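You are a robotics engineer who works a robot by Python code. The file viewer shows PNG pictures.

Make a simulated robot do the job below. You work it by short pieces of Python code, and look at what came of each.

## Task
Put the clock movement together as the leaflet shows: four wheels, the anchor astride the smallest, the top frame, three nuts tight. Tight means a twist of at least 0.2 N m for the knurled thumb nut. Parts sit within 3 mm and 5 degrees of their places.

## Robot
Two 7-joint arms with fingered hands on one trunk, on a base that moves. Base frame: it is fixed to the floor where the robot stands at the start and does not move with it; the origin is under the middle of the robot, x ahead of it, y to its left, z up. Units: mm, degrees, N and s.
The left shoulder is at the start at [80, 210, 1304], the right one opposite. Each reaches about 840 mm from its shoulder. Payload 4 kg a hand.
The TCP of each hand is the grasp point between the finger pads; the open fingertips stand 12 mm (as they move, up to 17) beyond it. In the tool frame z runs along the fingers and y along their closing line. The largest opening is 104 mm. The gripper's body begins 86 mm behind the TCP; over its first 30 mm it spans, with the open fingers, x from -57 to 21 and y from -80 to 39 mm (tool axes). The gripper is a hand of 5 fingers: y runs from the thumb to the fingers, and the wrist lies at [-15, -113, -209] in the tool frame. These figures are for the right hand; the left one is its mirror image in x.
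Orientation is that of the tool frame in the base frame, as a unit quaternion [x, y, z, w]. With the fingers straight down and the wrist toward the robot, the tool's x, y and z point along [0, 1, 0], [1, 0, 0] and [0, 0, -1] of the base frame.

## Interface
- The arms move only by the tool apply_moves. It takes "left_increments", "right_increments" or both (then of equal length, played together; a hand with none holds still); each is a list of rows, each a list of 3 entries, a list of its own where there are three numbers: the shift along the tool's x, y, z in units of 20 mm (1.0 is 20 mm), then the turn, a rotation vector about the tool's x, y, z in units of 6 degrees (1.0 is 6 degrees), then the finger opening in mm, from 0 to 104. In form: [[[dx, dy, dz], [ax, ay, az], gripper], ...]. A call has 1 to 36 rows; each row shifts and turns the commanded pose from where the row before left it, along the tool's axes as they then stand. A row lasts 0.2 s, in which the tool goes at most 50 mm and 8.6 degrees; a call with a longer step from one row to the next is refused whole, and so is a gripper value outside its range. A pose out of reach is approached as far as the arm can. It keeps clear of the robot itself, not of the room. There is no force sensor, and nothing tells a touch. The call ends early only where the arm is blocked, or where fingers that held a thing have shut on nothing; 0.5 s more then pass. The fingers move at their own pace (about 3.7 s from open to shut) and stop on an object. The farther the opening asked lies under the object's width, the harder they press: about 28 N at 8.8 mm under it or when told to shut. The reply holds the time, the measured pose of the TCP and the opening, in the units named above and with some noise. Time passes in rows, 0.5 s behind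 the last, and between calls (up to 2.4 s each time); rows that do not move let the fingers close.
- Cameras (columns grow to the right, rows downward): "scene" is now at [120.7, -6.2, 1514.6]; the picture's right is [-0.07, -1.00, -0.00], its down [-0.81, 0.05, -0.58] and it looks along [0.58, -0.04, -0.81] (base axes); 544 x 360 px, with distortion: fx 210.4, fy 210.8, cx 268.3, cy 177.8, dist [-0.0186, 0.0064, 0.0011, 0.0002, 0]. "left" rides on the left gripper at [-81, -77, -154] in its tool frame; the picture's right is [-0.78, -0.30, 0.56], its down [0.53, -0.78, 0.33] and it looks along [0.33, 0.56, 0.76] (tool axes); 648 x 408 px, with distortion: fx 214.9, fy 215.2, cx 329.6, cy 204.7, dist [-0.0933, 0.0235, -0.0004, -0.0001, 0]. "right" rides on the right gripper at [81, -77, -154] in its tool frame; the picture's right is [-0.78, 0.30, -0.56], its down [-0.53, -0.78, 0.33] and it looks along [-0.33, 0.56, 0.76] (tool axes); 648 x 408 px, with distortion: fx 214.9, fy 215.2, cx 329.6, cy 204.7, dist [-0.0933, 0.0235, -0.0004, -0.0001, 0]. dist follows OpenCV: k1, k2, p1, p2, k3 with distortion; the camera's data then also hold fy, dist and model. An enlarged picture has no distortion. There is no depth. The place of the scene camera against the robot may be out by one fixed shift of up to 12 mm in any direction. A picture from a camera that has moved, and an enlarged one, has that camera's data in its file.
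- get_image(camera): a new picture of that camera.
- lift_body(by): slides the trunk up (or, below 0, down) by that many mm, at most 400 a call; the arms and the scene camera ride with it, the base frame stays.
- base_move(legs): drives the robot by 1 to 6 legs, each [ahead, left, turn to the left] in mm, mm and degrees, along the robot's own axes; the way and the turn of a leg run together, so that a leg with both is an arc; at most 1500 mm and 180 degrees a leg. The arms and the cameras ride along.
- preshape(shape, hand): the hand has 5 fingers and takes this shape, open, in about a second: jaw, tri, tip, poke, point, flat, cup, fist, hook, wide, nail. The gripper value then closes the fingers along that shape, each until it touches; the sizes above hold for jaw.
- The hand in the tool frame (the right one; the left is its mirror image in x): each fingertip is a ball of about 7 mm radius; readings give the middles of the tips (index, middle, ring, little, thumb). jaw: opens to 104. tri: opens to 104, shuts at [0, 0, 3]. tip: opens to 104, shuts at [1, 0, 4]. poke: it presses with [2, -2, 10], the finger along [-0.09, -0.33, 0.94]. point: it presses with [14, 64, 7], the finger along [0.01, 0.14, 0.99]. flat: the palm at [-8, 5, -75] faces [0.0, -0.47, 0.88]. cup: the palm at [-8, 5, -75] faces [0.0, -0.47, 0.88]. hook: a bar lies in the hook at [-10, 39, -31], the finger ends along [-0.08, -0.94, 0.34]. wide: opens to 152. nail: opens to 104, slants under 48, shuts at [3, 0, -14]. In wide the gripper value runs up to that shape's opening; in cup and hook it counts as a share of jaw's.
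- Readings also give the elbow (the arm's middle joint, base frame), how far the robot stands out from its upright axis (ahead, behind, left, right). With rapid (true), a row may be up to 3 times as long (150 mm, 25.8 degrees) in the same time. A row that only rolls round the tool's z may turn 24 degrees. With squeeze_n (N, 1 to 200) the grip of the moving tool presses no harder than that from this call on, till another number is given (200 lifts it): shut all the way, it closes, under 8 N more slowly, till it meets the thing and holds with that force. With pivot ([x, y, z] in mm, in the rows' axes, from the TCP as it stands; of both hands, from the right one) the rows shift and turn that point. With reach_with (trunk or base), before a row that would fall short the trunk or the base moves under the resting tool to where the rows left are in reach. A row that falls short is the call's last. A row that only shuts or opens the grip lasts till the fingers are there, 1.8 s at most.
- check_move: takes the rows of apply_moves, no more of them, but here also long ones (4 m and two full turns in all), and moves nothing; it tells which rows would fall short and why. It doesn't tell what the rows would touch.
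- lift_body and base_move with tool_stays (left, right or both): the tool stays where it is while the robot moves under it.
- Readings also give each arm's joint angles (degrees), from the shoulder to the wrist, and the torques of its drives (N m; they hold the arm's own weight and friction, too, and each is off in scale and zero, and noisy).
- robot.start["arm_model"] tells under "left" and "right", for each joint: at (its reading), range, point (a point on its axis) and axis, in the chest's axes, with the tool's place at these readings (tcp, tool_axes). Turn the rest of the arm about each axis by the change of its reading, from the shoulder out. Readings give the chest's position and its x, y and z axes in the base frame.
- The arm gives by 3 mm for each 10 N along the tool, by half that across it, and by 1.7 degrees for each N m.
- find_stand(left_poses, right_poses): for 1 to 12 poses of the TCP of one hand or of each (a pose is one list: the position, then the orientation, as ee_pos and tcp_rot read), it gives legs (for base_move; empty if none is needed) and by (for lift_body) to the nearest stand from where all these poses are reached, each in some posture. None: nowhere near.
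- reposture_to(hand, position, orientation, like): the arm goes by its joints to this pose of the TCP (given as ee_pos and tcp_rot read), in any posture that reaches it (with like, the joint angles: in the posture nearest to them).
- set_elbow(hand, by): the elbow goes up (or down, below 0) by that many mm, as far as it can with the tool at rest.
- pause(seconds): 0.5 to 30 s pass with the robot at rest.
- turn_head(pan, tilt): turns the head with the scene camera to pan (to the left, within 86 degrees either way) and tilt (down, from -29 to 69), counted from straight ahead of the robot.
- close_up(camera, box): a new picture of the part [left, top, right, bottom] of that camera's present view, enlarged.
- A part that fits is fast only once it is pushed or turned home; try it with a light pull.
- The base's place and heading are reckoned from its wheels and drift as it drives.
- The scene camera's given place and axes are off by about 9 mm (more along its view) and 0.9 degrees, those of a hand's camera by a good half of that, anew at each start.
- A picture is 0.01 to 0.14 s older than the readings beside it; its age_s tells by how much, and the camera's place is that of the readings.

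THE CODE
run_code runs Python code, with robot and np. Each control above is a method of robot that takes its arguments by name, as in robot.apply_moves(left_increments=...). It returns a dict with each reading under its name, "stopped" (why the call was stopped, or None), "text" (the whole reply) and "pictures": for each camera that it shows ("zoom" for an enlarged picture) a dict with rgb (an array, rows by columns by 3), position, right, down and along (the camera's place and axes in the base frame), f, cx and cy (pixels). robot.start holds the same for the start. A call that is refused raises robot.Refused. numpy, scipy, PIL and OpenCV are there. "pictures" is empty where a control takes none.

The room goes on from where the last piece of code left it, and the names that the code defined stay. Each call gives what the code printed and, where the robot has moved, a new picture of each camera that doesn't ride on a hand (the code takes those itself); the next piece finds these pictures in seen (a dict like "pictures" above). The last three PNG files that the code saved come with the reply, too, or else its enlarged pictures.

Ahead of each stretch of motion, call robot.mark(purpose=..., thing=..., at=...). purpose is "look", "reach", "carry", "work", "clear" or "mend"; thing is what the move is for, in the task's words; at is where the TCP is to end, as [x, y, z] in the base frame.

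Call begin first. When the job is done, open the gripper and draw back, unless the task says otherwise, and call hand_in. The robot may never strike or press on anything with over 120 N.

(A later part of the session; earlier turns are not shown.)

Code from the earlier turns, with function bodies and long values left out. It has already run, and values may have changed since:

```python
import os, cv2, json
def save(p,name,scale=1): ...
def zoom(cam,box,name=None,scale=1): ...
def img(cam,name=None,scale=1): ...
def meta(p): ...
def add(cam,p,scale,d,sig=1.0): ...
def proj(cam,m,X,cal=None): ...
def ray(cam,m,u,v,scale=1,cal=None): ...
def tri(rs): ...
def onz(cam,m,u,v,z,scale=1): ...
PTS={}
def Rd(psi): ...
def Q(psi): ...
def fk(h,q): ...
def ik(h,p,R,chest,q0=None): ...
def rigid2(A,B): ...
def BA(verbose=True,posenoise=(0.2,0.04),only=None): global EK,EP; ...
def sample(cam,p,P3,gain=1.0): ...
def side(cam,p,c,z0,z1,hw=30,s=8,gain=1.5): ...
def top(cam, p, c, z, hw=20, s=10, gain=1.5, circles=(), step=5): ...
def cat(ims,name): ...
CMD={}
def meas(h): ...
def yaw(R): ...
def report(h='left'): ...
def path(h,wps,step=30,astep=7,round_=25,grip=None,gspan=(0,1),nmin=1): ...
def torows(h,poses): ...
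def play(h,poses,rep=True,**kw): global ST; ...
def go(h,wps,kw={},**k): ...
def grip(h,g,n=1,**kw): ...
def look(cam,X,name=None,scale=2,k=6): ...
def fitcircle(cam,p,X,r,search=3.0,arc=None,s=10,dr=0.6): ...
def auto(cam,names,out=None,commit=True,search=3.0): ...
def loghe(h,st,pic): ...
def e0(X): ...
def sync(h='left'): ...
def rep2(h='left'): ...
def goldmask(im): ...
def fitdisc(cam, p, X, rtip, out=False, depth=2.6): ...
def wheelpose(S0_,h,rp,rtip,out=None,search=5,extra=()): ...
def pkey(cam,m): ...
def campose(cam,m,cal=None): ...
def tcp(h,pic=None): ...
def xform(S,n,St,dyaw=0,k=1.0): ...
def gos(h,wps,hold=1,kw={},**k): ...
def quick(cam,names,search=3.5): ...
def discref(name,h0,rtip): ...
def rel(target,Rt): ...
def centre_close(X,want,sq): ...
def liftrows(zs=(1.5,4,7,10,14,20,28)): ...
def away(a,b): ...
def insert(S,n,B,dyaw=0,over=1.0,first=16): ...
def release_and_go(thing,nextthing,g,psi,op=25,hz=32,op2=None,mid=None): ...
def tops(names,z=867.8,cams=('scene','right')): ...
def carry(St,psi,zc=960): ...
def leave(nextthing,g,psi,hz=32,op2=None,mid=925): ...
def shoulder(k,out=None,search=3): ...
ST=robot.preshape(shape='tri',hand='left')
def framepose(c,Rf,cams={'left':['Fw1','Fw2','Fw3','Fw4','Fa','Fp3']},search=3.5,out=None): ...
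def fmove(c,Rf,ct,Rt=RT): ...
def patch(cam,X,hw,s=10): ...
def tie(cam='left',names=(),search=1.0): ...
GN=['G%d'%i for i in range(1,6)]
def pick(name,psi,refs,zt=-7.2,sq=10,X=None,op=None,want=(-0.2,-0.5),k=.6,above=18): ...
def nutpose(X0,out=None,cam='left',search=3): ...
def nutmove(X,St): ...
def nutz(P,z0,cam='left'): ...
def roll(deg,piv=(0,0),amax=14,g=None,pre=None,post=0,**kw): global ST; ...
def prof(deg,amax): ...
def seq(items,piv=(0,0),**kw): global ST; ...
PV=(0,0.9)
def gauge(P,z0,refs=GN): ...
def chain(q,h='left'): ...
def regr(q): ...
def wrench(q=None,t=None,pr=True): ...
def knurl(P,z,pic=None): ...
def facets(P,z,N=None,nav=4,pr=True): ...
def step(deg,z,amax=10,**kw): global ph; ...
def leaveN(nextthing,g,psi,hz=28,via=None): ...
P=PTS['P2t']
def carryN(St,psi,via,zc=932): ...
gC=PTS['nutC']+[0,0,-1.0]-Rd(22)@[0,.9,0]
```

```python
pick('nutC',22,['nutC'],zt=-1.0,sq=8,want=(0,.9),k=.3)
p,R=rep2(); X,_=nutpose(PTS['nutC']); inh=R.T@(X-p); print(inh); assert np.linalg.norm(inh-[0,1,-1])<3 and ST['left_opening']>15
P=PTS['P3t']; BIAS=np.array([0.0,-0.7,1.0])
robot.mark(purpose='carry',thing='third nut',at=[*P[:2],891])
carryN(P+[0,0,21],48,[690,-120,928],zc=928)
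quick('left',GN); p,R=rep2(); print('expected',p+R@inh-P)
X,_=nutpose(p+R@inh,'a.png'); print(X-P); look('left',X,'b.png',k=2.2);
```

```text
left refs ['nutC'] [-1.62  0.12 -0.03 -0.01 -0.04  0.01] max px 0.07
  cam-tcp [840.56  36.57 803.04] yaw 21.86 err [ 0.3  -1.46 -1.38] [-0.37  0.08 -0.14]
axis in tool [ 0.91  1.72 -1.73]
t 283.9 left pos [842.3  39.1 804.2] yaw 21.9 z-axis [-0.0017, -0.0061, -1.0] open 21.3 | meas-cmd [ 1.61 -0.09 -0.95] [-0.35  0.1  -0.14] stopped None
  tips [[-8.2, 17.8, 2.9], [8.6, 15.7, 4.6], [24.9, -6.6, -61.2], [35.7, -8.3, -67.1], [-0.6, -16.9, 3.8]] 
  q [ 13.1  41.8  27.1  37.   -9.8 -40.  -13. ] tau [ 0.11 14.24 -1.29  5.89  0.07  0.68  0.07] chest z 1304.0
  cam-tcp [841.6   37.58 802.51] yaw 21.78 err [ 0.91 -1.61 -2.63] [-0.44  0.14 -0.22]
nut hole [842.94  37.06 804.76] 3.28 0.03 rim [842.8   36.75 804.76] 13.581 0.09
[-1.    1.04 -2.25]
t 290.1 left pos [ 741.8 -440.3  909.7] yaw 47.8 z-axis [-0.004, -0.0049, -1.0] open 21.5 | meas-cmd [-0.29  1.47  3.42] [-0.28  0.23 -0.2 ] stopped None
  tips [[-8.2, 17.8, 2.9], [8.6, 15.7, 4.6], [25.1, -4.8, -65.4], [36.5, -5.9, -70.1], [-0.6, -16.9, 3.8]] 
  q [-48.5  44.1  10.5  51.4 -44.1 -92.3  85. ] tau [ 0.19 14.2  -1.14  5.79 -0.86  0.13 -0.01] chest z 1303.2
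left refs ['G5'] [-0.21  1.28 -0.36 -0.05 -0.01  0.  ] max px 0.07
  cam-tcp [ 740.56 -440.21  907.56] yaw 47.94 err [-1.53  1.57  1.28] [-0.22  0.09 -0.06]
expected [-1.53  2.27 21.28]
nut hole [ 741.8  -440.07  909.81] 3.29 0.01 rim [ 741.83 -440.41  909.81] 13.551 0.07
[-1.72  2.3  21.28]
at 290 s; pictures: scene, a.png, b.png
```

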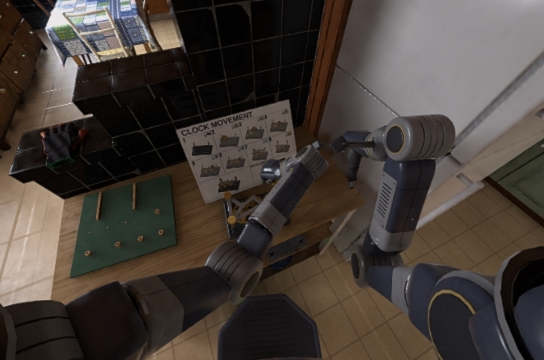

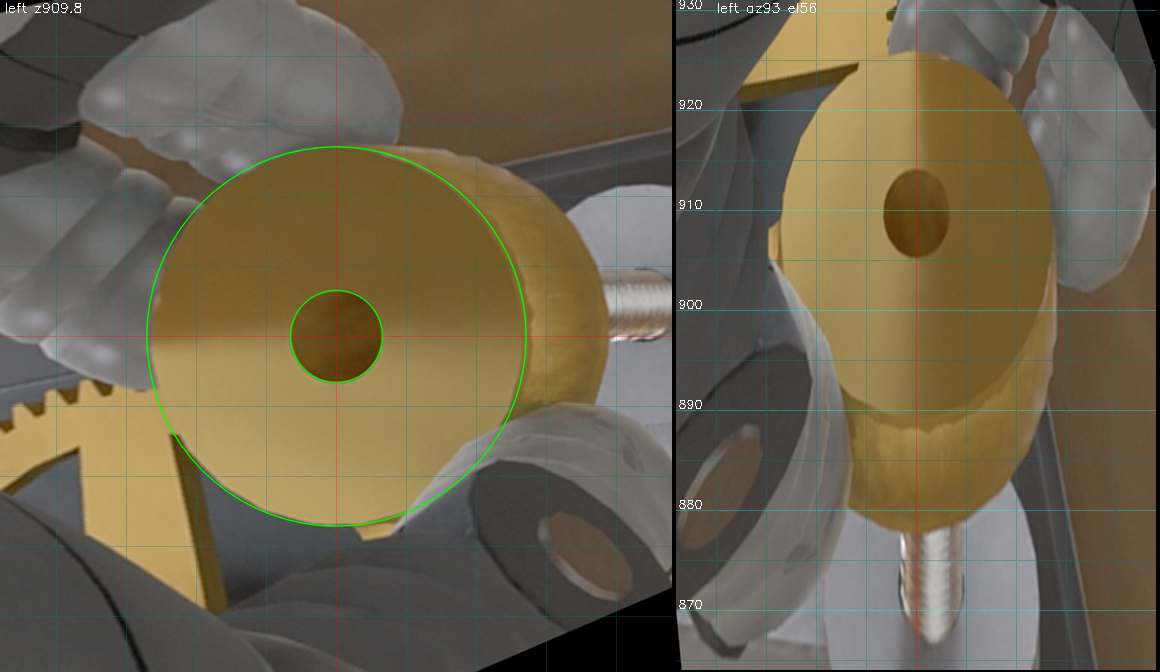

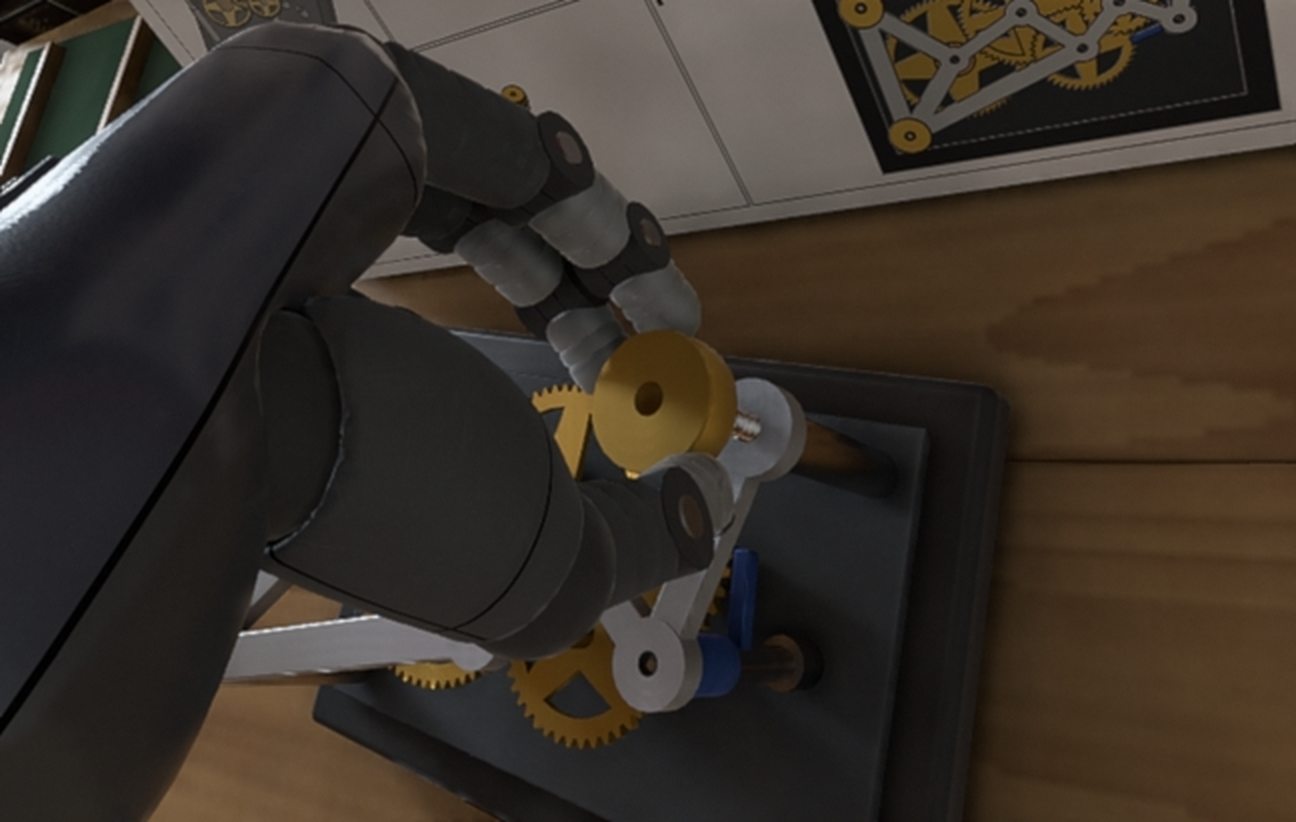

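```python
X=X+[0,0.4,-0.6]; inh=R.T@(X-p)
gos('left',[nutmove(X,P+[-.3,.3,16])],step=3,hold=0)
quick('left',['G5']); p,R=rep2(); X,_=nutpose(p+R@inh); print(X-P)
assert np.linalg.norm((X-P)[:2])<1.8
gos('left',[nutmove(X,P+[0,0,14.5]),nutmove(X,P+[0,0,2.0])],step=2.8,round_=1,hold=0); wrench()
strips=[]; z,a,R=gauge(P,892.8,['G5']); nutpose(np.array([*P[:2],z]),'a.png'); cat(strips,'b.png')
for hi,lo in((48,-122),(48,-110)):
    print(robot.check_move(left_increments=[[[0,0,0],[0,0,float(x/6)],0] for x in prof(hi-lo,14)])['text'][:200])
```

```text
t 291.0 left pos [ 743.2 -443.2  904.5] yaw 47.8 z-axis [-0.0033, -0.003, -1.0] open 21.5 | meas-cmd [-0.31  0.97  2.89] [-0.17  0.19 -0.2 ] stopped None
  tips [[-8.2, 17.8, 2.9], [8.6, 15.7, 4.6], [25.1, -4.8, -65.4], [36.5, -5.9, -70.1], [-0.6, -16.9, 3.8]] 
  q [-48.5  44.7  10.4  49.4 -44.1 -91.3  86. ] tau [-0.1  14.85 -1.36  5.54 -0.87  0.04  0.1 ] chest z 1303.2
left refs ['G5'] [-0.12  0.22 -0.1  -0.01 -0.01  0.  ] max px 0.02
  cam-tcp [ 742.78 -443.9   903.56] yaw 47.88 err [-0.73  0.27  1.95] [-0.12  0.14 -0.12]
nut hole [ 744.01 -443.32  905.2 ] 3.31 0.02 rim [ 743.99 -443.67  905.2 ] 13.632 0.12
[ 0.49 -0.95 16.67]
t 292.8 left pos [ 743.8 -443.4  892.1] yaw 47.8 z-axis [-0.0014, -0.0037, -1.0] open 21.3 | meas-cmd [ 0.78 -0.18  5.16] [-0.21  0.08 -0.2 ] stopped None
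  tips [[-8.2, 17.8, 2.9], [8.6, 15.7, 4.6], [24.2, -3.0, -66.4], [37.1, -5.0, -69.5], [0.2, -18.3, 3.0]] 
  q [-48.2  44.3  10.4  47.6 -44.  -89.6  87.3] tau [ 0.35 13.05 -1.06  4.46 -0.56  0.26  0.11] chest z 1303.4
hand exerts F [ 1.76 -0.13 -3.77] M [-0.01  0.02  0.03] sd Mz 0.061
left refs ['G5'] [-0.29  0.43 -0.2  -0.02 -0.01  0.  ] max px 0.03
  cam-tcp [ 742.48 -442.56  890.8 ] yaw 47.81 err [-0.54  0.66  3.87] [-0.19  0.05 -0.19]
left nut top z 893.04 (above stud top 4.51) lateral [-0.08 -0.  ] r 3.32 e 0.01
axis in tool [-0.64  0.84 -2.24]
nut hole [ 743.45 -442.36  893.04] 3.32 0.01 rim [ 743.41 -442.44  893.04] 13.513 0.07
every row is in reach
left fingertips at the last pose, as now bent (base frame): [[727.0, -454.0, 887.0], [743.0, -462.0, 886.0], [767.0, -453.0, 956.0], [778.0, -459.0, 960.0], [753.0, -428.0, 886.0
every row is in reach
left fingertips at the last pose, as now bent (base frame): [[730.0, -458.0, 887.0], [747.0, -462.0, 886.0], [769.0, -448.0, 956.0], [780.0, -451.0, 960.0], [750.0, -427.0, 886.0
at 293 s; pictures: scene, a.png, b.png
```

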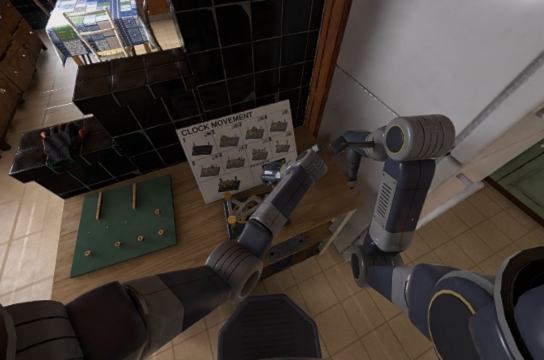

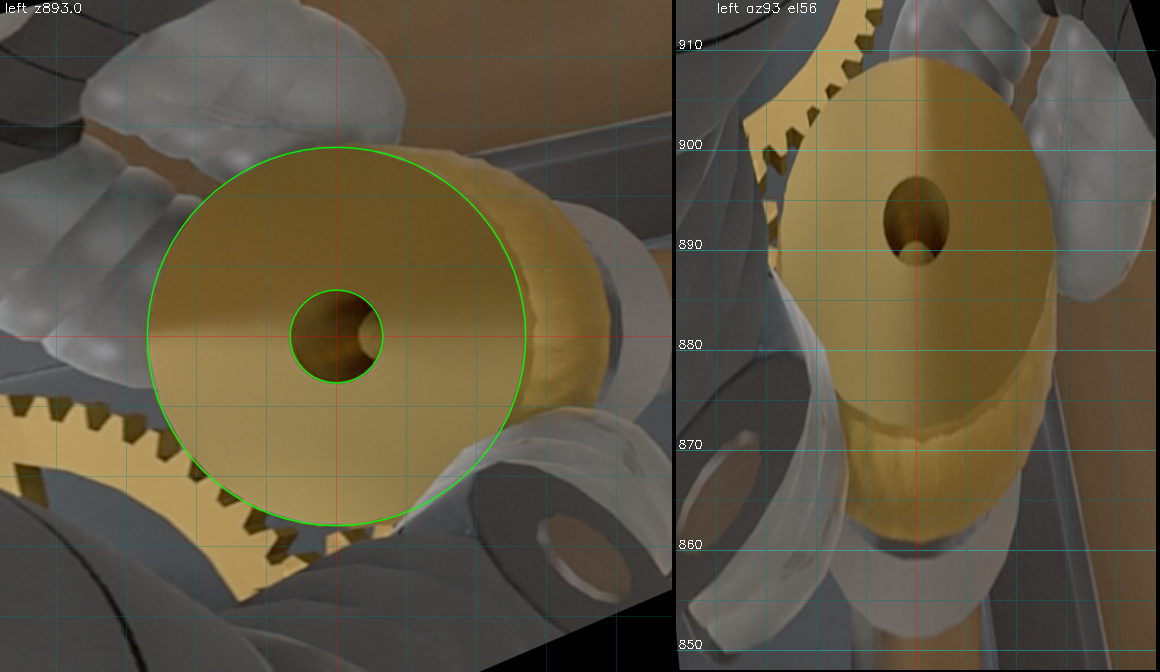

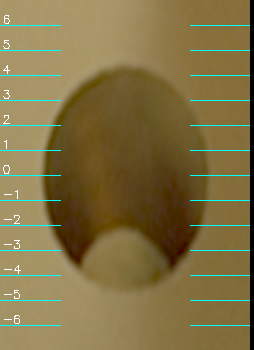

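```python
robot.mark(purpose='work',thing='third nut',at=[*P[:2],889])
seq([('r',158,14),('g',38),('r',-158,20)],(-0.4,0.9),squeeze_n=12)
z,a,R=gauge(P,z-.45,['G5'])
if z<892.95 and not ST['stopped']:
    d=R@((a-[0,0.9,-1.5])*[.5,.5,.8])
    seq([('m',d),('g',0),('r',158,15),('g',38),('r',-158,20)],PV); z,a,R=gauge(P,z-.45,['G5'])
cat(strips,'b.png')
```

```text
t 298.9 left pos [ 743.9 -443.7  889.8] yaw 47.8 z-axis [-0.0033, -0.003, -1.0] open 37.6 | meas-cmd [ 0.88 -0.48  2.86] [-0.17  0.19 -0.2 ] stopped None
  tips [[-7.4, 25.1, 4.2], [8.7, 26.2, 4.2], [25.1, -7.0, -55.5], [36.0, -8.5, -62.5], [0.2, -27.6, 3.4]] 
  q [-48.   44.    9.3  47.6 -43.2 -89.7  87.8] tau [-0.3  14.41 -1.74  5.6  -0.72  0.07  0.02] chest z 1305.3
left no refs
  cam-tcp [ 743.28 -444.24  888.58] yaw 47.75 err [ 0.27 -1.02  1.65] [-0.22  0.11 -0.25]
left nut top z 891.33 (above stud top 2.80) lateral [1.42 0.06] r 3.29 e 0.07
axis in tool [ 1.08  1.54 -2.75]
t 306.2 left pos [ 743.3 -442.8  891.3] yaw 47.8 z-axis [0.0034, -0.0078, -1.0] open 38.2 | meas-cmd [ 0.47 -0.18  3.36] [-0.44 -0.2  -0.2 ] stopped None
  tips [[-8.1, 26.1, 3.5], [8.7, 26.2, 4.2], [25.3, -6.6, -54.9], [37.0, -8.6, -60.7], [0.9, -26.4, 2.8]] 
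  q [-48.1  43.6   9.7  48.7 -43.4 -89.7  87.5] tau [ 0.07 15.12 -1.53  5.17 -0.77  0.02  0.  ] chest z 1304.9
left no refs
  cam-tcp [ 742.56 -442.91  892.3 ] yaw 47.74 err [-0.28 -0.29  4.36] [-0.4  -0.21 -0.26]
left nut top z 893.35 (above stud top 4.82) lateral [0.98 0.03] r 3.34 e 0.02
axis in tool [-0.36  1.05 -1.05]
at 306 s; pictures: scene, b.png
```

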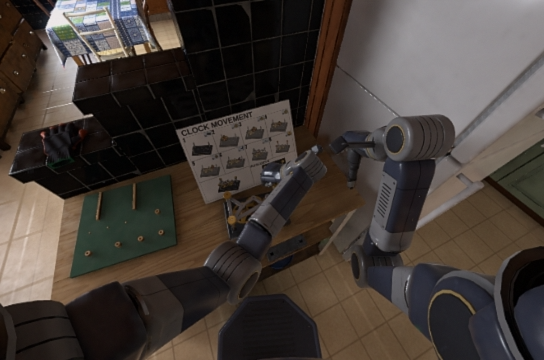

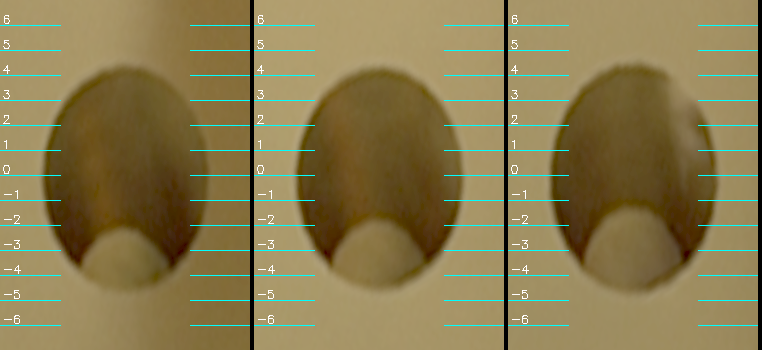

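```python
def gauge3(zk):
    try: tie()
    except Exception as ex: print('no tie')
    p,R=tcp('left'); pic=look('left',[*P[:2],zk]); X,r_,e=fitcircle('left',pic,[*P[:2],zk],3.3,3,dr=.4); a=R.T@(X-p); print('bore off',(X-P)[:2],round(e,2),'axis in tool',a)
    o,_=campose('left',pic); d=(X-o)[:2]; d/=np.linalg.norm(d); a_,z_=np.meshgrid(np.arange(-5,5,1/25),np.arange(7,-7,-1/25))
    im=sample('left',pic,np.stack([X[0]+a_*d[1],X[1]-a_*d[0],zk+z_],-1),2.0)
    for k in range(-6,7): cv2.line(im,(0,175-25*k),(60,175-25*k),(0,255,255),1); cv2.putText(im,str(k),(2,173-25*k),0,.4,(255,255,255))
    strips.append(im); return a,R
zk=893.2-2*.44; a,R=gauge3(zk)
for i in range(5):
    d=np.clip(R@((a-[0,0.9,-1.5])*[.4,.4,.5]),-1,1)-[0,0,.2]
    seq([('m',d),('g',0),('r',158,15),('g',38),('r',-158,20)],PV); zk-=.44; a,R=gauge3(zk)
    if ST['stopped'] or np.linalg.norm(a-[0,.9,-1.5])>4: break
cat(strips[-6:],'b.png')
```

```text
tpl 0.39 0.0 1.8  tpl 0.79 0.4 -0.9  tpl 0.53 1.5 -1.0  tie 1 [-0.68 -0.06  0.13  0.01 -0.03  0.02] max 0.06
bore off [0.76 1.76] 0.01 axis in tool [-0.35  2.48  0.34]
t 313.5 left pos [ 744.1 -441.8  889. ] yaw 47.8 z-axis [-0.0007, -0.0019, -1.0] open 38.9 | meas-cmd [0.73 0.45 2.18] [-0.11  0.04 -0.2 ] stopped None
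  tips [[-8.7, 27.1, 4.3], [8.7, 26.2, 4.2], [25.3, -6.6, -54.9], [36.1, -9.6, -62.0], [0.9, -27.4, 2.5]] 
  q [-48.2  44.   10.2  47.4 -44.  -89.2  87.7] tau [-0.11 14.57 -1.33  5.46 -0.76 -0.01  0.01] chest z 1305.3
  tpl 0.45 0.6 -1.3  tpl 0.8 0.1 -1.7  tpl 0.52 0.0 -1.1  tie 1 [-1.11 -0.46  0.46  0.04 -0.05  0.03] max 0.08
bore off [-0.05  1.02] 0.02 axis in tool [-0.08  1.16 -3.68]
t 321.1 left pos [ 745.2 -441.6  890.3] yaw 47.8 z-axis [0.0007, 0.0019, -1.0] open 36.9 | meas-cmd [1.74 0.59 2.68] [ 0.11 -0.04 -0.2 ] stopped None
  tips [[-8.0, 26.1, 3.5], [8.7, 26.2, 4.2], [25.3, -6.6, -54.9], [36.0, -7.8, -61.8], [0.9, -27.4, 2.5]] 
  q [-47.6  44.1   8.7  47.6 -43.2 -89.9  87.7] tau [-0.13 14.77 -1.41  4.99 -0.73  0.09  0.01] chest z 1304.8
  tpl 0.45 1.2 0.2  tpl 0.76 1.3 -0.8  tpl 0.53 1.6 -1.0  tie 1 [-0.94  0.44 -0.19 -0.03 -0.04  0.03] max 0.07
bore off [0.21 1.52] 0.02 axis in tool [-0.32  0.9  -0.28]
t 328.4 left pos [ 745.5 -443.4  890.1] yaw 48.1 z-axis [0.0, 0.0, -1.0] open 38.6 | meas-cmd [ 1.94 -1.12  3.29] [0.   0.   0.06] stopped None
  tips [[-8.0, 26.1, 3.5], [7.9, 26.3, 3.1], [25.3, -6.6, -54.9], [36.0, -7.8, -61.8], [0.9, -27.4, 2.5]] 
  q [-48.   44.4   9.6  47.  -43.7 -89.6  88. ] tau [-0.19 13.78 -1.52  5.94 -0.72  0.18  0.06] chest z 1303.0
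  tpl 0.38 1.8 0.6  tpl 0.79 1.1 -0.5  tpl 0.54 1.4 -1.2  tie 1 [-0.66  0.43 -0.21 -0.03 -0.03  0.03] max 0.06
bore off [0.17 0.77] 0.01 axis in tool [ 0.37  1.13 -1.83]
t 335.9 left pos [ 743.8 -442.5  889.6] yaw 47.9 z-axis [0.0049, -0.004, -1.0] open 38.5 | meas-cmd [ 0.29 -0.39  2.83] [-0.23 -0.28 -0.09] stopped None
  tips [[-8.0, 26.1, 3.5], [8.8, 25.9, 3.9], [25.3, -6.6, -54.9], [37.0, -9.0, -62.0], [1.6, -27.3, 2.4]] 
  q [-48.3  43.8  10.2  47.9 -44.1 -89.3  87.8] tau [-0.3  14.46 -1.64  5.11 -0.81  0.06 -0.03] chest z 1304.3
  tpl 0.45 0.5 2.1  tpl 0.79 0.5 -0.5  tpl 0.55 1.5 -0.9  tie 1 [-0.46  0.11 -0.02 -0.01 -0.02  0.02] max 0.04
bore off [0.77 1.33] 0.01 axis in tool [-0.1   1.54  0.04]
t 343.3 left pos [ 744.4 -442.8  887.5] yaw 48.1 z-axis [0.003, -0.0033, -1.0] open 39.1 | meas-cmd [ 0.69 -0.85  1.69] [-0.19 -0.17  0.06] stopped None
  tips [[-8.0, 26.1, 3.5], [8.8, 25.9, 3.9], [25.0, -7.2, -56.4], [35.7, -9.0, -61.1], [-0.1, -27.2, 3.0]] 
  q [-47.8  43.9   9.1  47.4 -43.3 -89.4  88.4] tau [-0.44 14.92 -1.7   5.47 -0.79  0.04  0.03] chest z 1304.0
  tpl 0.43 -0.7 0.9  tpl 0.74 -0.6 -0.3  tpl 0.53 -0.5 0.7  tie 1 [ 0.02 -0.41  0.28  0.03 -0.   -0.  ] max 0.04
bore off [-0.15  1.18] 0.02 axis in tool [-0.43  0.66 -2.86]
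at 343 s; pictures: scene, b.png
```

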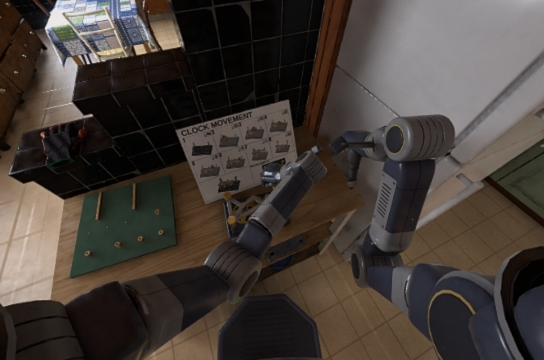

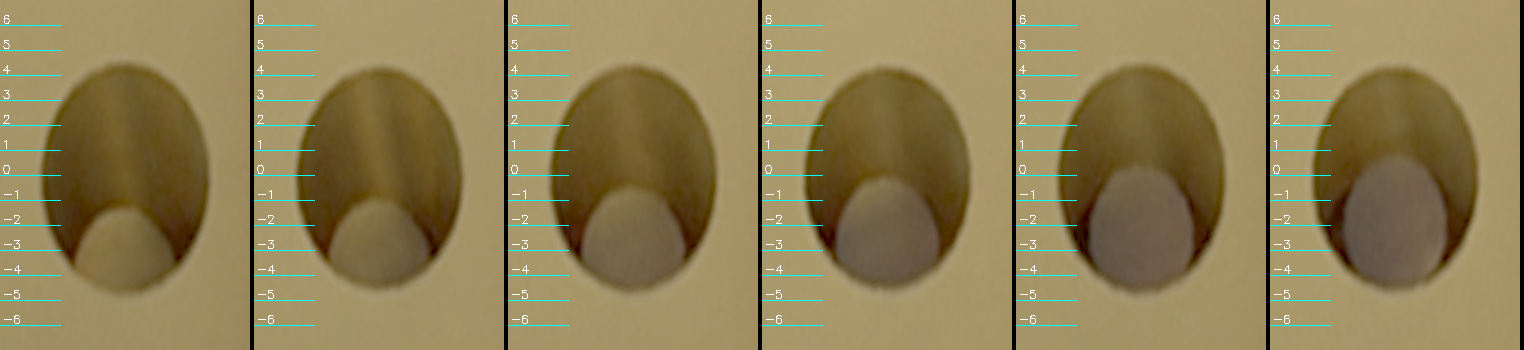

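```python
import inspect
print(P,a,zk,PV)
print(CMD['left'])
rep2()
a,R=gauge3(zk)
print(a,R)
```

```text
[ 743.52 -442.37  888.53] [-0.43  0.66 -2.86] 890.1199999999998 (0, 0.9)
(array([ 743.71, -441.95,  885.81]), array([[-0.74,  0.67,  0.  ],
       [ 0.67,  0.74,  0.  ],
       [ 0.  ,  0.  , -1.  ]]))
  cam-tcp [ 742.62 -441.4   887.26] yaw 48.08 err [-1.09  0.54  1.45] [-0.22 -0.25  0.08]
  tpl 0.34 -0.1 1.1  tpl 0.76 0.1 0.0  tpl 0.52 0.0 0.9  tie 1 [-0.01 -0.35  0.25  0.03 -0.   -0.  ] max 0.03
bore off [-0.23  1.19] 0.02 axis in tool [-0.42  0.68 -2.84]
[-0.42  0.68 -2.84] [[-0.74  0.67  0.  ]
 [ 0.67  0.74 -0.  ]
 [-0.01  0.   -1.  ]]
at 343 s; pictures: 2126_zoom.png, 2128_zoom.png, 2131_zoom.png
```

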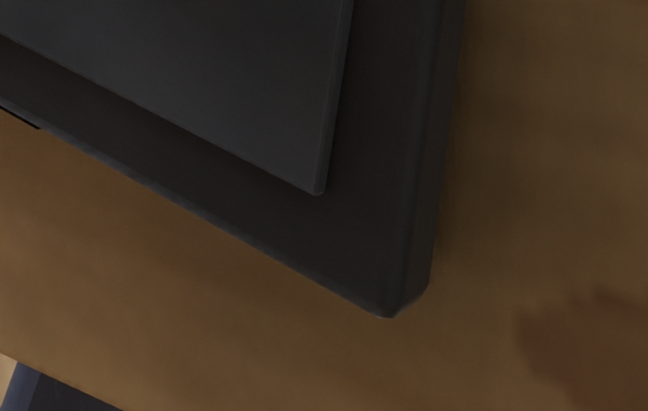

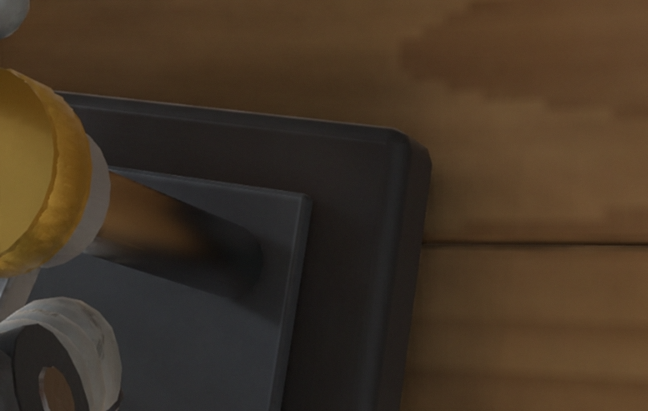

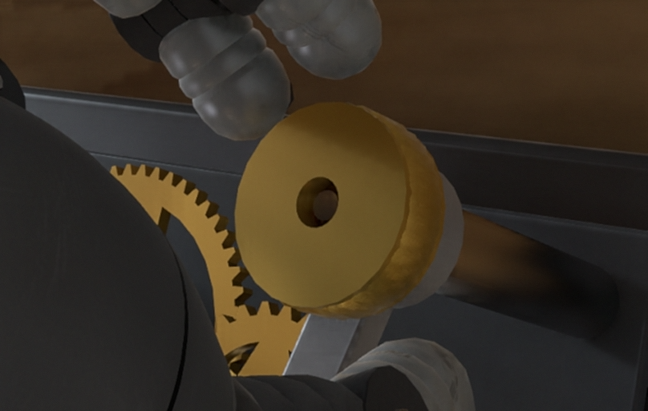

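```python
robot.mark(purpose='work',thing='third thumb nut',at=[743.7,-442.0,886.0])
d=R@(a-np.array([0,0.9,-2.6]))*0.6; print(d)
seq([('m',d),('g',0),('r',90,12)],PV,squeeze_n=20); rep2(); wrench(); ph=facets(P,890.1,24)
strips=[]; a,R=gauge3(zk)
cv2.imwrite('a.png',strips[-1][...,::-1]); look('left',[*P[:2],886],'b.png');
```

```text
[ 0.1  -0.27  0.14]
t 347.1 left pos [ 746.3 -439.9  889.1] yaw -42.1 z-axis [-0.002, -0.0053, -1.0] open 17.0 | meas-cmd [2.56 1.04 3.15] [-0.3   0.12 -0.1 ] stopped None
  tips [[-9.2, 15.8, 3.5], [9.7, 13.3, 2.7], [25.5, -4.6, -64.8], [37.1, -5.8, -70.4], [-3.7, -16.8, 1.3]] 
  q [-27.5  27.7   2.9  72.   11.  -64.3 -20. ] tau [-2.05 12.52 -1.34  6.26  1.04  0.58  0.01] chest z 1304.0
  cam-tcp [ 745.74 -441.23  887.98] yaw -42.10 err [ 2.   -0.29  2.04] [-0.32  0.04 -0.1 ]
hand exerts F [-2.17 -2.36  1.05] M [-0.    0.02 -0.24] sd Mz 0.063
facet phase 8.89 of 15.00, amp 0.034
  tpl 0.0 -5.5 -5.5  tpl 0.96 0.9 -0.6  tpl 0.71 1.3 -0.9  tie 2 [ 0.59  0.65 -0.1  -0.13  0.02 -0.09] max 0.42
bore off [0.27 0.04] 0.03 axis in tool [-2.11  0.43 -2.74]
at 347 s; pictures: scene, a.png, b.png
```

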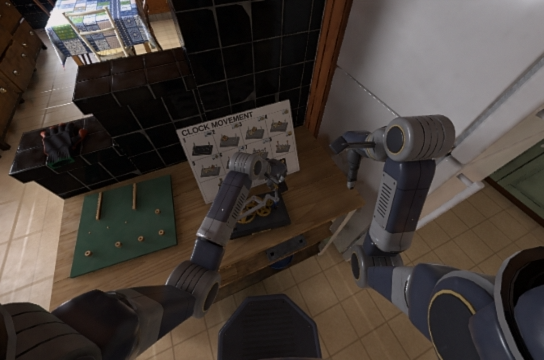

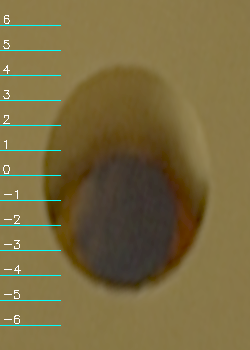

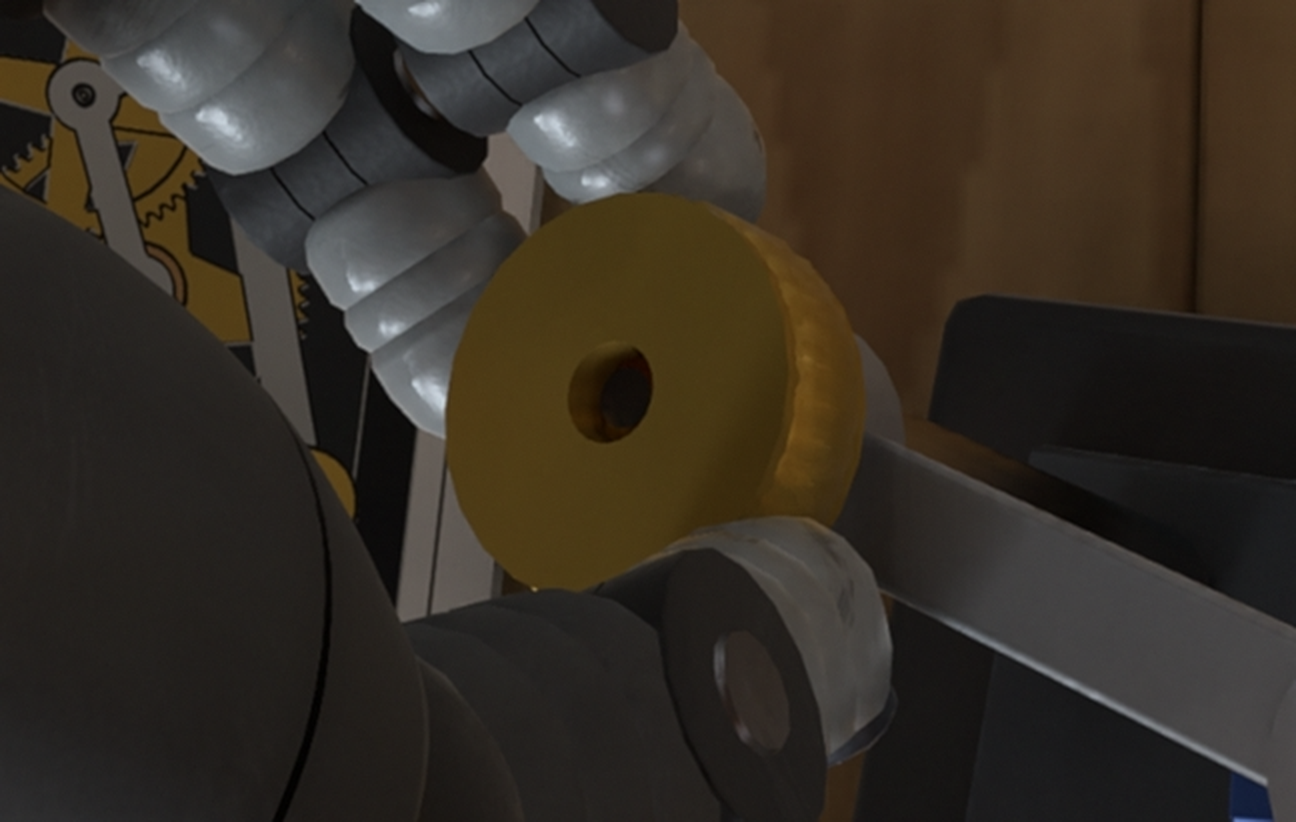

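```python
w=step(12,890.1,amax=4,squeeze_n=25)
look('left',[*P[:2],886],'b.png');
```

```text
t 348.2 left pos [ 747.  -440.3  889.3] yaw -53.5 z-axis [0.0012, -0.0101, -0.9999] open 15.9 | meas-cmd [3.12 0.52 3.35] [-0.58 -0.07  0.47] stopped None
  tips [[-9.2, 15.8, 3.5], [8.2, 13.0, 3.4], [25.5, -4.6, -64.8], [37.1, -5.8, -70.4], [-2.6, -17.1, 2.0]] 
  q [-25.7  29.6   4.5  69.2  18.9 -67.2 -35.7] tau [-1.97 12.14 -1.47  6.02  1.32 -0.34 -0.04] chest z 1303.4
  cam-tcp [ 743.56 -441.2   887.53] yaw -53.68 err [-0.32 -0.38  1.59] [-0.6  -0.24  0.32]
hand exerts F [-5.25 -0.6   2.35] M [-0.03  0.04 -0.38] sd Mz 0.064
facet phase 11.36 of 15.00, amp 0.036
   hand turned 12 nut lag (mod 15) -0.5
at 348 s; pictures: scene, b.png
```

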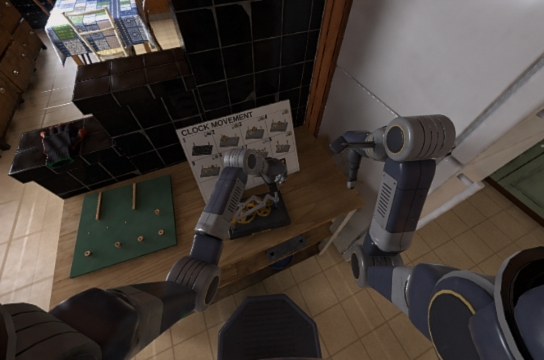

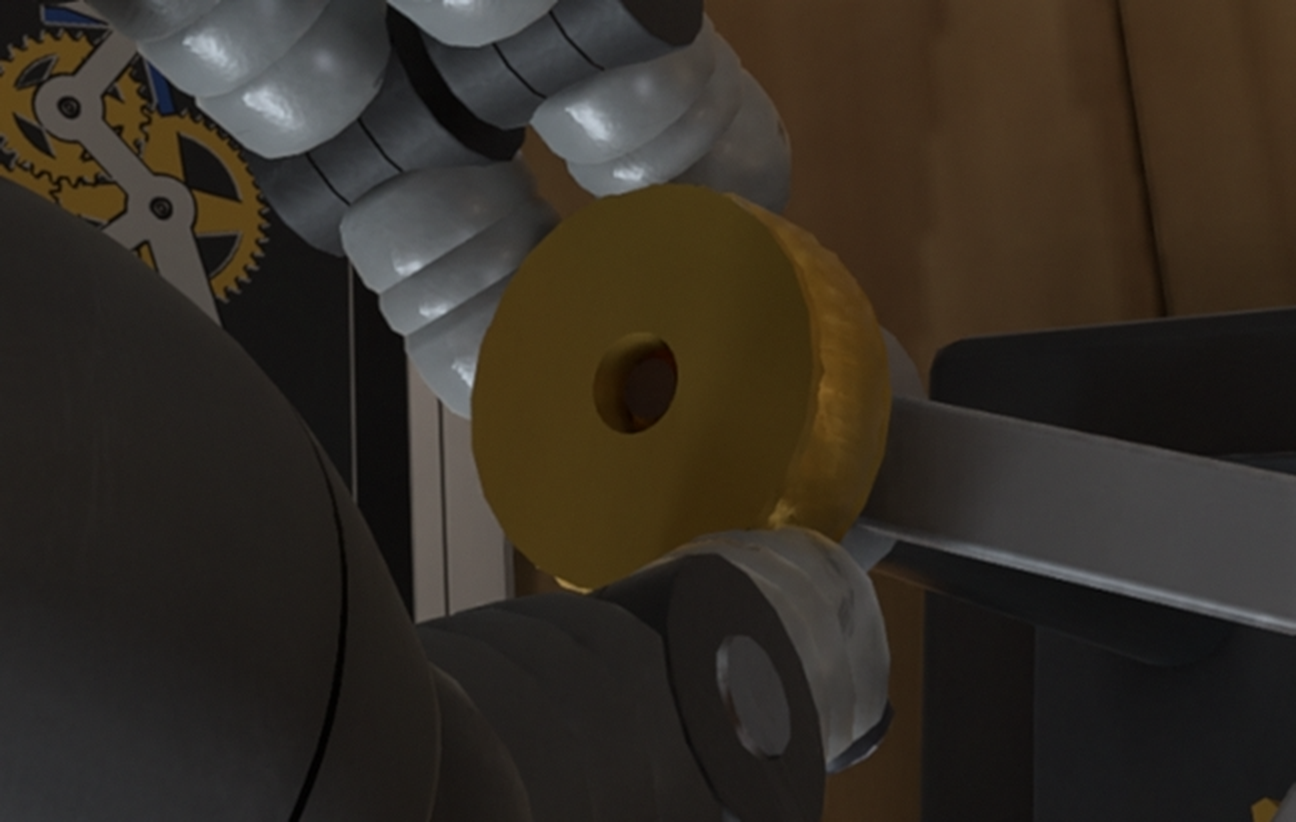

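```python
w=step(7,890.1,amax=4,squeeze_n=26)
look('left',[*P[:2],886],'b.png');
```

```text
t 349.0 left pos [ 746.7 -440.3  889.6] yaw -60.7 z-axis [0.0045, -0.0092, -0.9999] open 15.1 | meas-cmd [2.72 0.46 3.65] [-0.53 -0.25  0.32] stopped None
  tips [[-10.5, 16.3, 4.3], [9.7, 12.4, 3.7], [25.5, -4.6, -64.8], [37.1, -5.8, -70.4], [-2.6, -17.1, 2.0]] 
  q [-23.9  31.6   3.9  66.5  23.2 -69.8 -44.2] tau [-1.86 12.87 -1.23  6.38  1.38 -0.07 -0.1 ] chest z 1303.4
  cam-tcp [ 744.59 -440.66  888.44] yaw -60.73 err [0.62 0.1  2.49] [-0.38 -0.29  0.27]
hand exerts F [-3.58 -1.11  2.52] M [-0.03  0.02 -0.42] sd Mz 0.063
facet phase 6.23 of 15.00, amp 0.030
   hand turned 7 nut lag (mod 15) 1.9
at 349 s; pictures: scene, b.png
```

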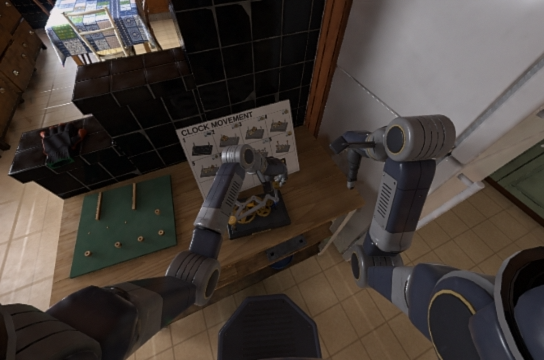

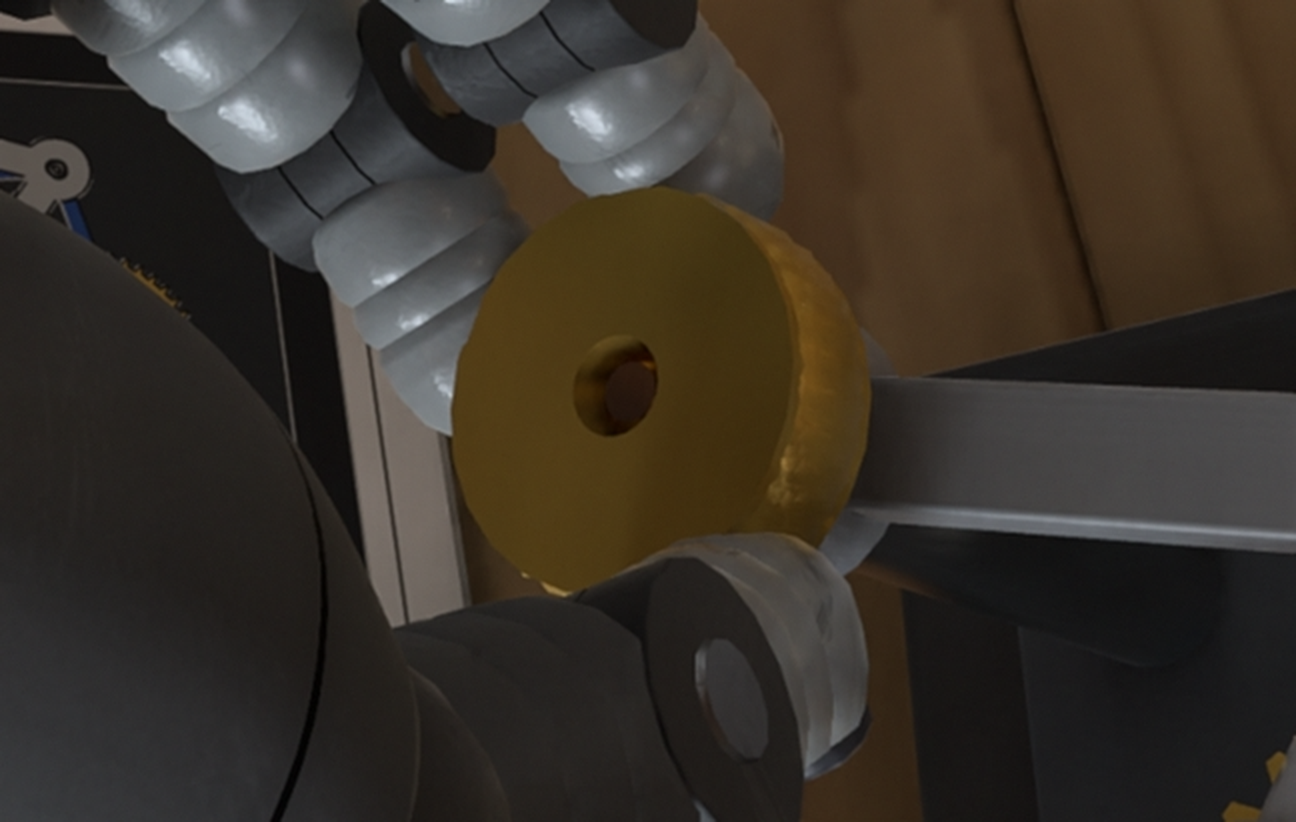

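```python
robot.mark(purpose='clear',thing='third thumb nut',at=[600,-270,1040])
grip('left',39)
print(ST['text'][:600])
wrench()
look('left',[*P[:2],886],'b.png');
```

```text
t 350.5 left pos [ 745.8 -441.4  889.2] yaw -61.2 z-axis [-0.0009, -0.0044, -1.0] open 38.1 | meas-cmd [ 1.82 -0.64  3.25] [-0.25  0.05 -0.18] stopped None
  tips [[-8.9, 25.9, 3.7], [8.4, 26.8, 3.6], [24.8, -6.5, -58.1], [37.4, -8.1, -62.6], [0.3, -26.6, 3.2]] 
  q [-23.8  31.8   3.9  66.2  23.4 -70.3 -44.6] tau [-0.31 12.91  0.06  5.87  0.48  0.66  0.  ] chest z 1303.8
clock: 350.5
left_ee_pos: [745.8, -441.4, 889.2]
left_tcp_rot: [0.969, 0.249, -0.001, 0.002]
left_opening: 38.1
left_shape: tri
left_fingertips: [[-8.9, 25.9, 3.7], [8.4, 26.8, 3.6], [24.8, -6.5, -58.1], [37.4, -8.1, -62.6], [0.3, -26.6, 3.2]]
left_joint angles: [-23.8, 31.8, 3.9, 66.2, 23.4, -70.3, -44.6]
left_joint torques: [-0.31, 12.91, 0.06, 5.87, 0.48, 0.66, 0.0]
left_elbow: [423.4, -236.1, 1038.7]
right_ee_pos: [658.5, -606.7, 1094.8]
right_tcp_rot: [0.702, 0.712, -0.001, 0.0]
right_opening: 103.7
right_shape: jaw
right_fingertips: [[6.0, 58.7, 3.9], [-11.1, 59.6, 3.8], [-28.1, 58.6, -0
hand exerts F [ 0.43  0.07 -0.28] M [-0.01  0.02 -0.07] sd Mz 0.063
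at 350 s; pictures: scene, b.png
```

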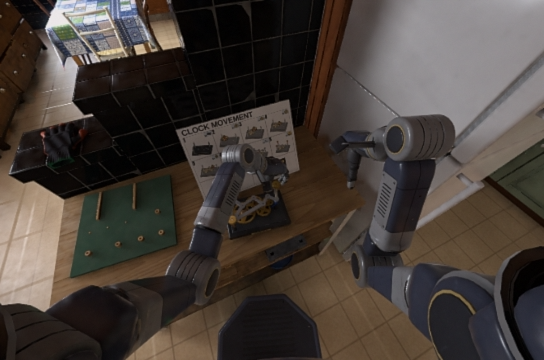

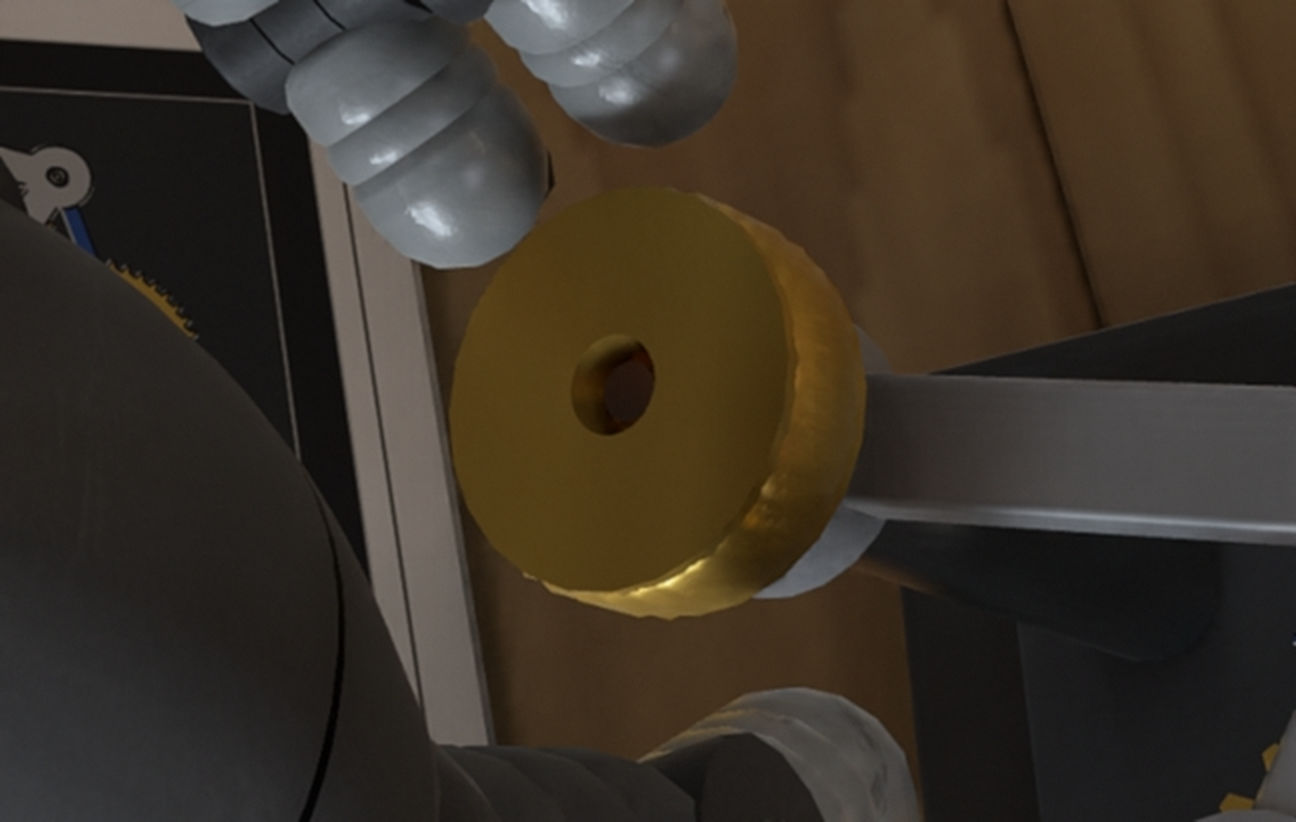

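```python
p0,R0=CMD['left']
robot.mark(purpose='clear',thing='clock movement',at=[570,-190,1010])
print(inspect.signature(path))
go('left',[(p0+[0,0,55],R0),(np.array([690,-390,985.]),R0),(np.array([570,-190,1010.]),R0)],step=35,round_=20)
try: quick('scene',GN)
except Exception as e: print(e)
look('scene',PTS['B3']+[0,0,30],'a.png');
look('left',PTS['B3']+[0,0,30],'b.png',k=3);
```

```text
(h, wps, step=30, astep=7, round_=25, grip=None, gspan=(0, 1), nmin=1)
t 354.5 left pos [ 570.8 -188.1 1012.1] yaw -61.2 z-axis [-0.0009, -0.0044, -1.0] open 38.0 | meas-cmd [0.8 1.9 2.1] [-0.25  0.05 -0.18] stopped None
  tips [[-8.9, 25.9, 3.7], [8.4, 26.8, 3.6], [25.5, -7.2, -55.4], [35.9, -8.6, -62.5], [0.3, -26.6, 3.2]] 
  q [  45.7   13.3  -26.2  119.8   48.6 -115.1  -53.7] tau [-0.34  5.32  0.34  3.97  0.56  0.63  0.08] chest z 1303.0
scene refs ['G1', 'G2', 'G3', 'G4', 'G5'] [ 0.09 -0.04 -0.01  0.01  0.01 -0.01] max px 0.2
at 354 s; pictures: scene, a.png, b.png
```

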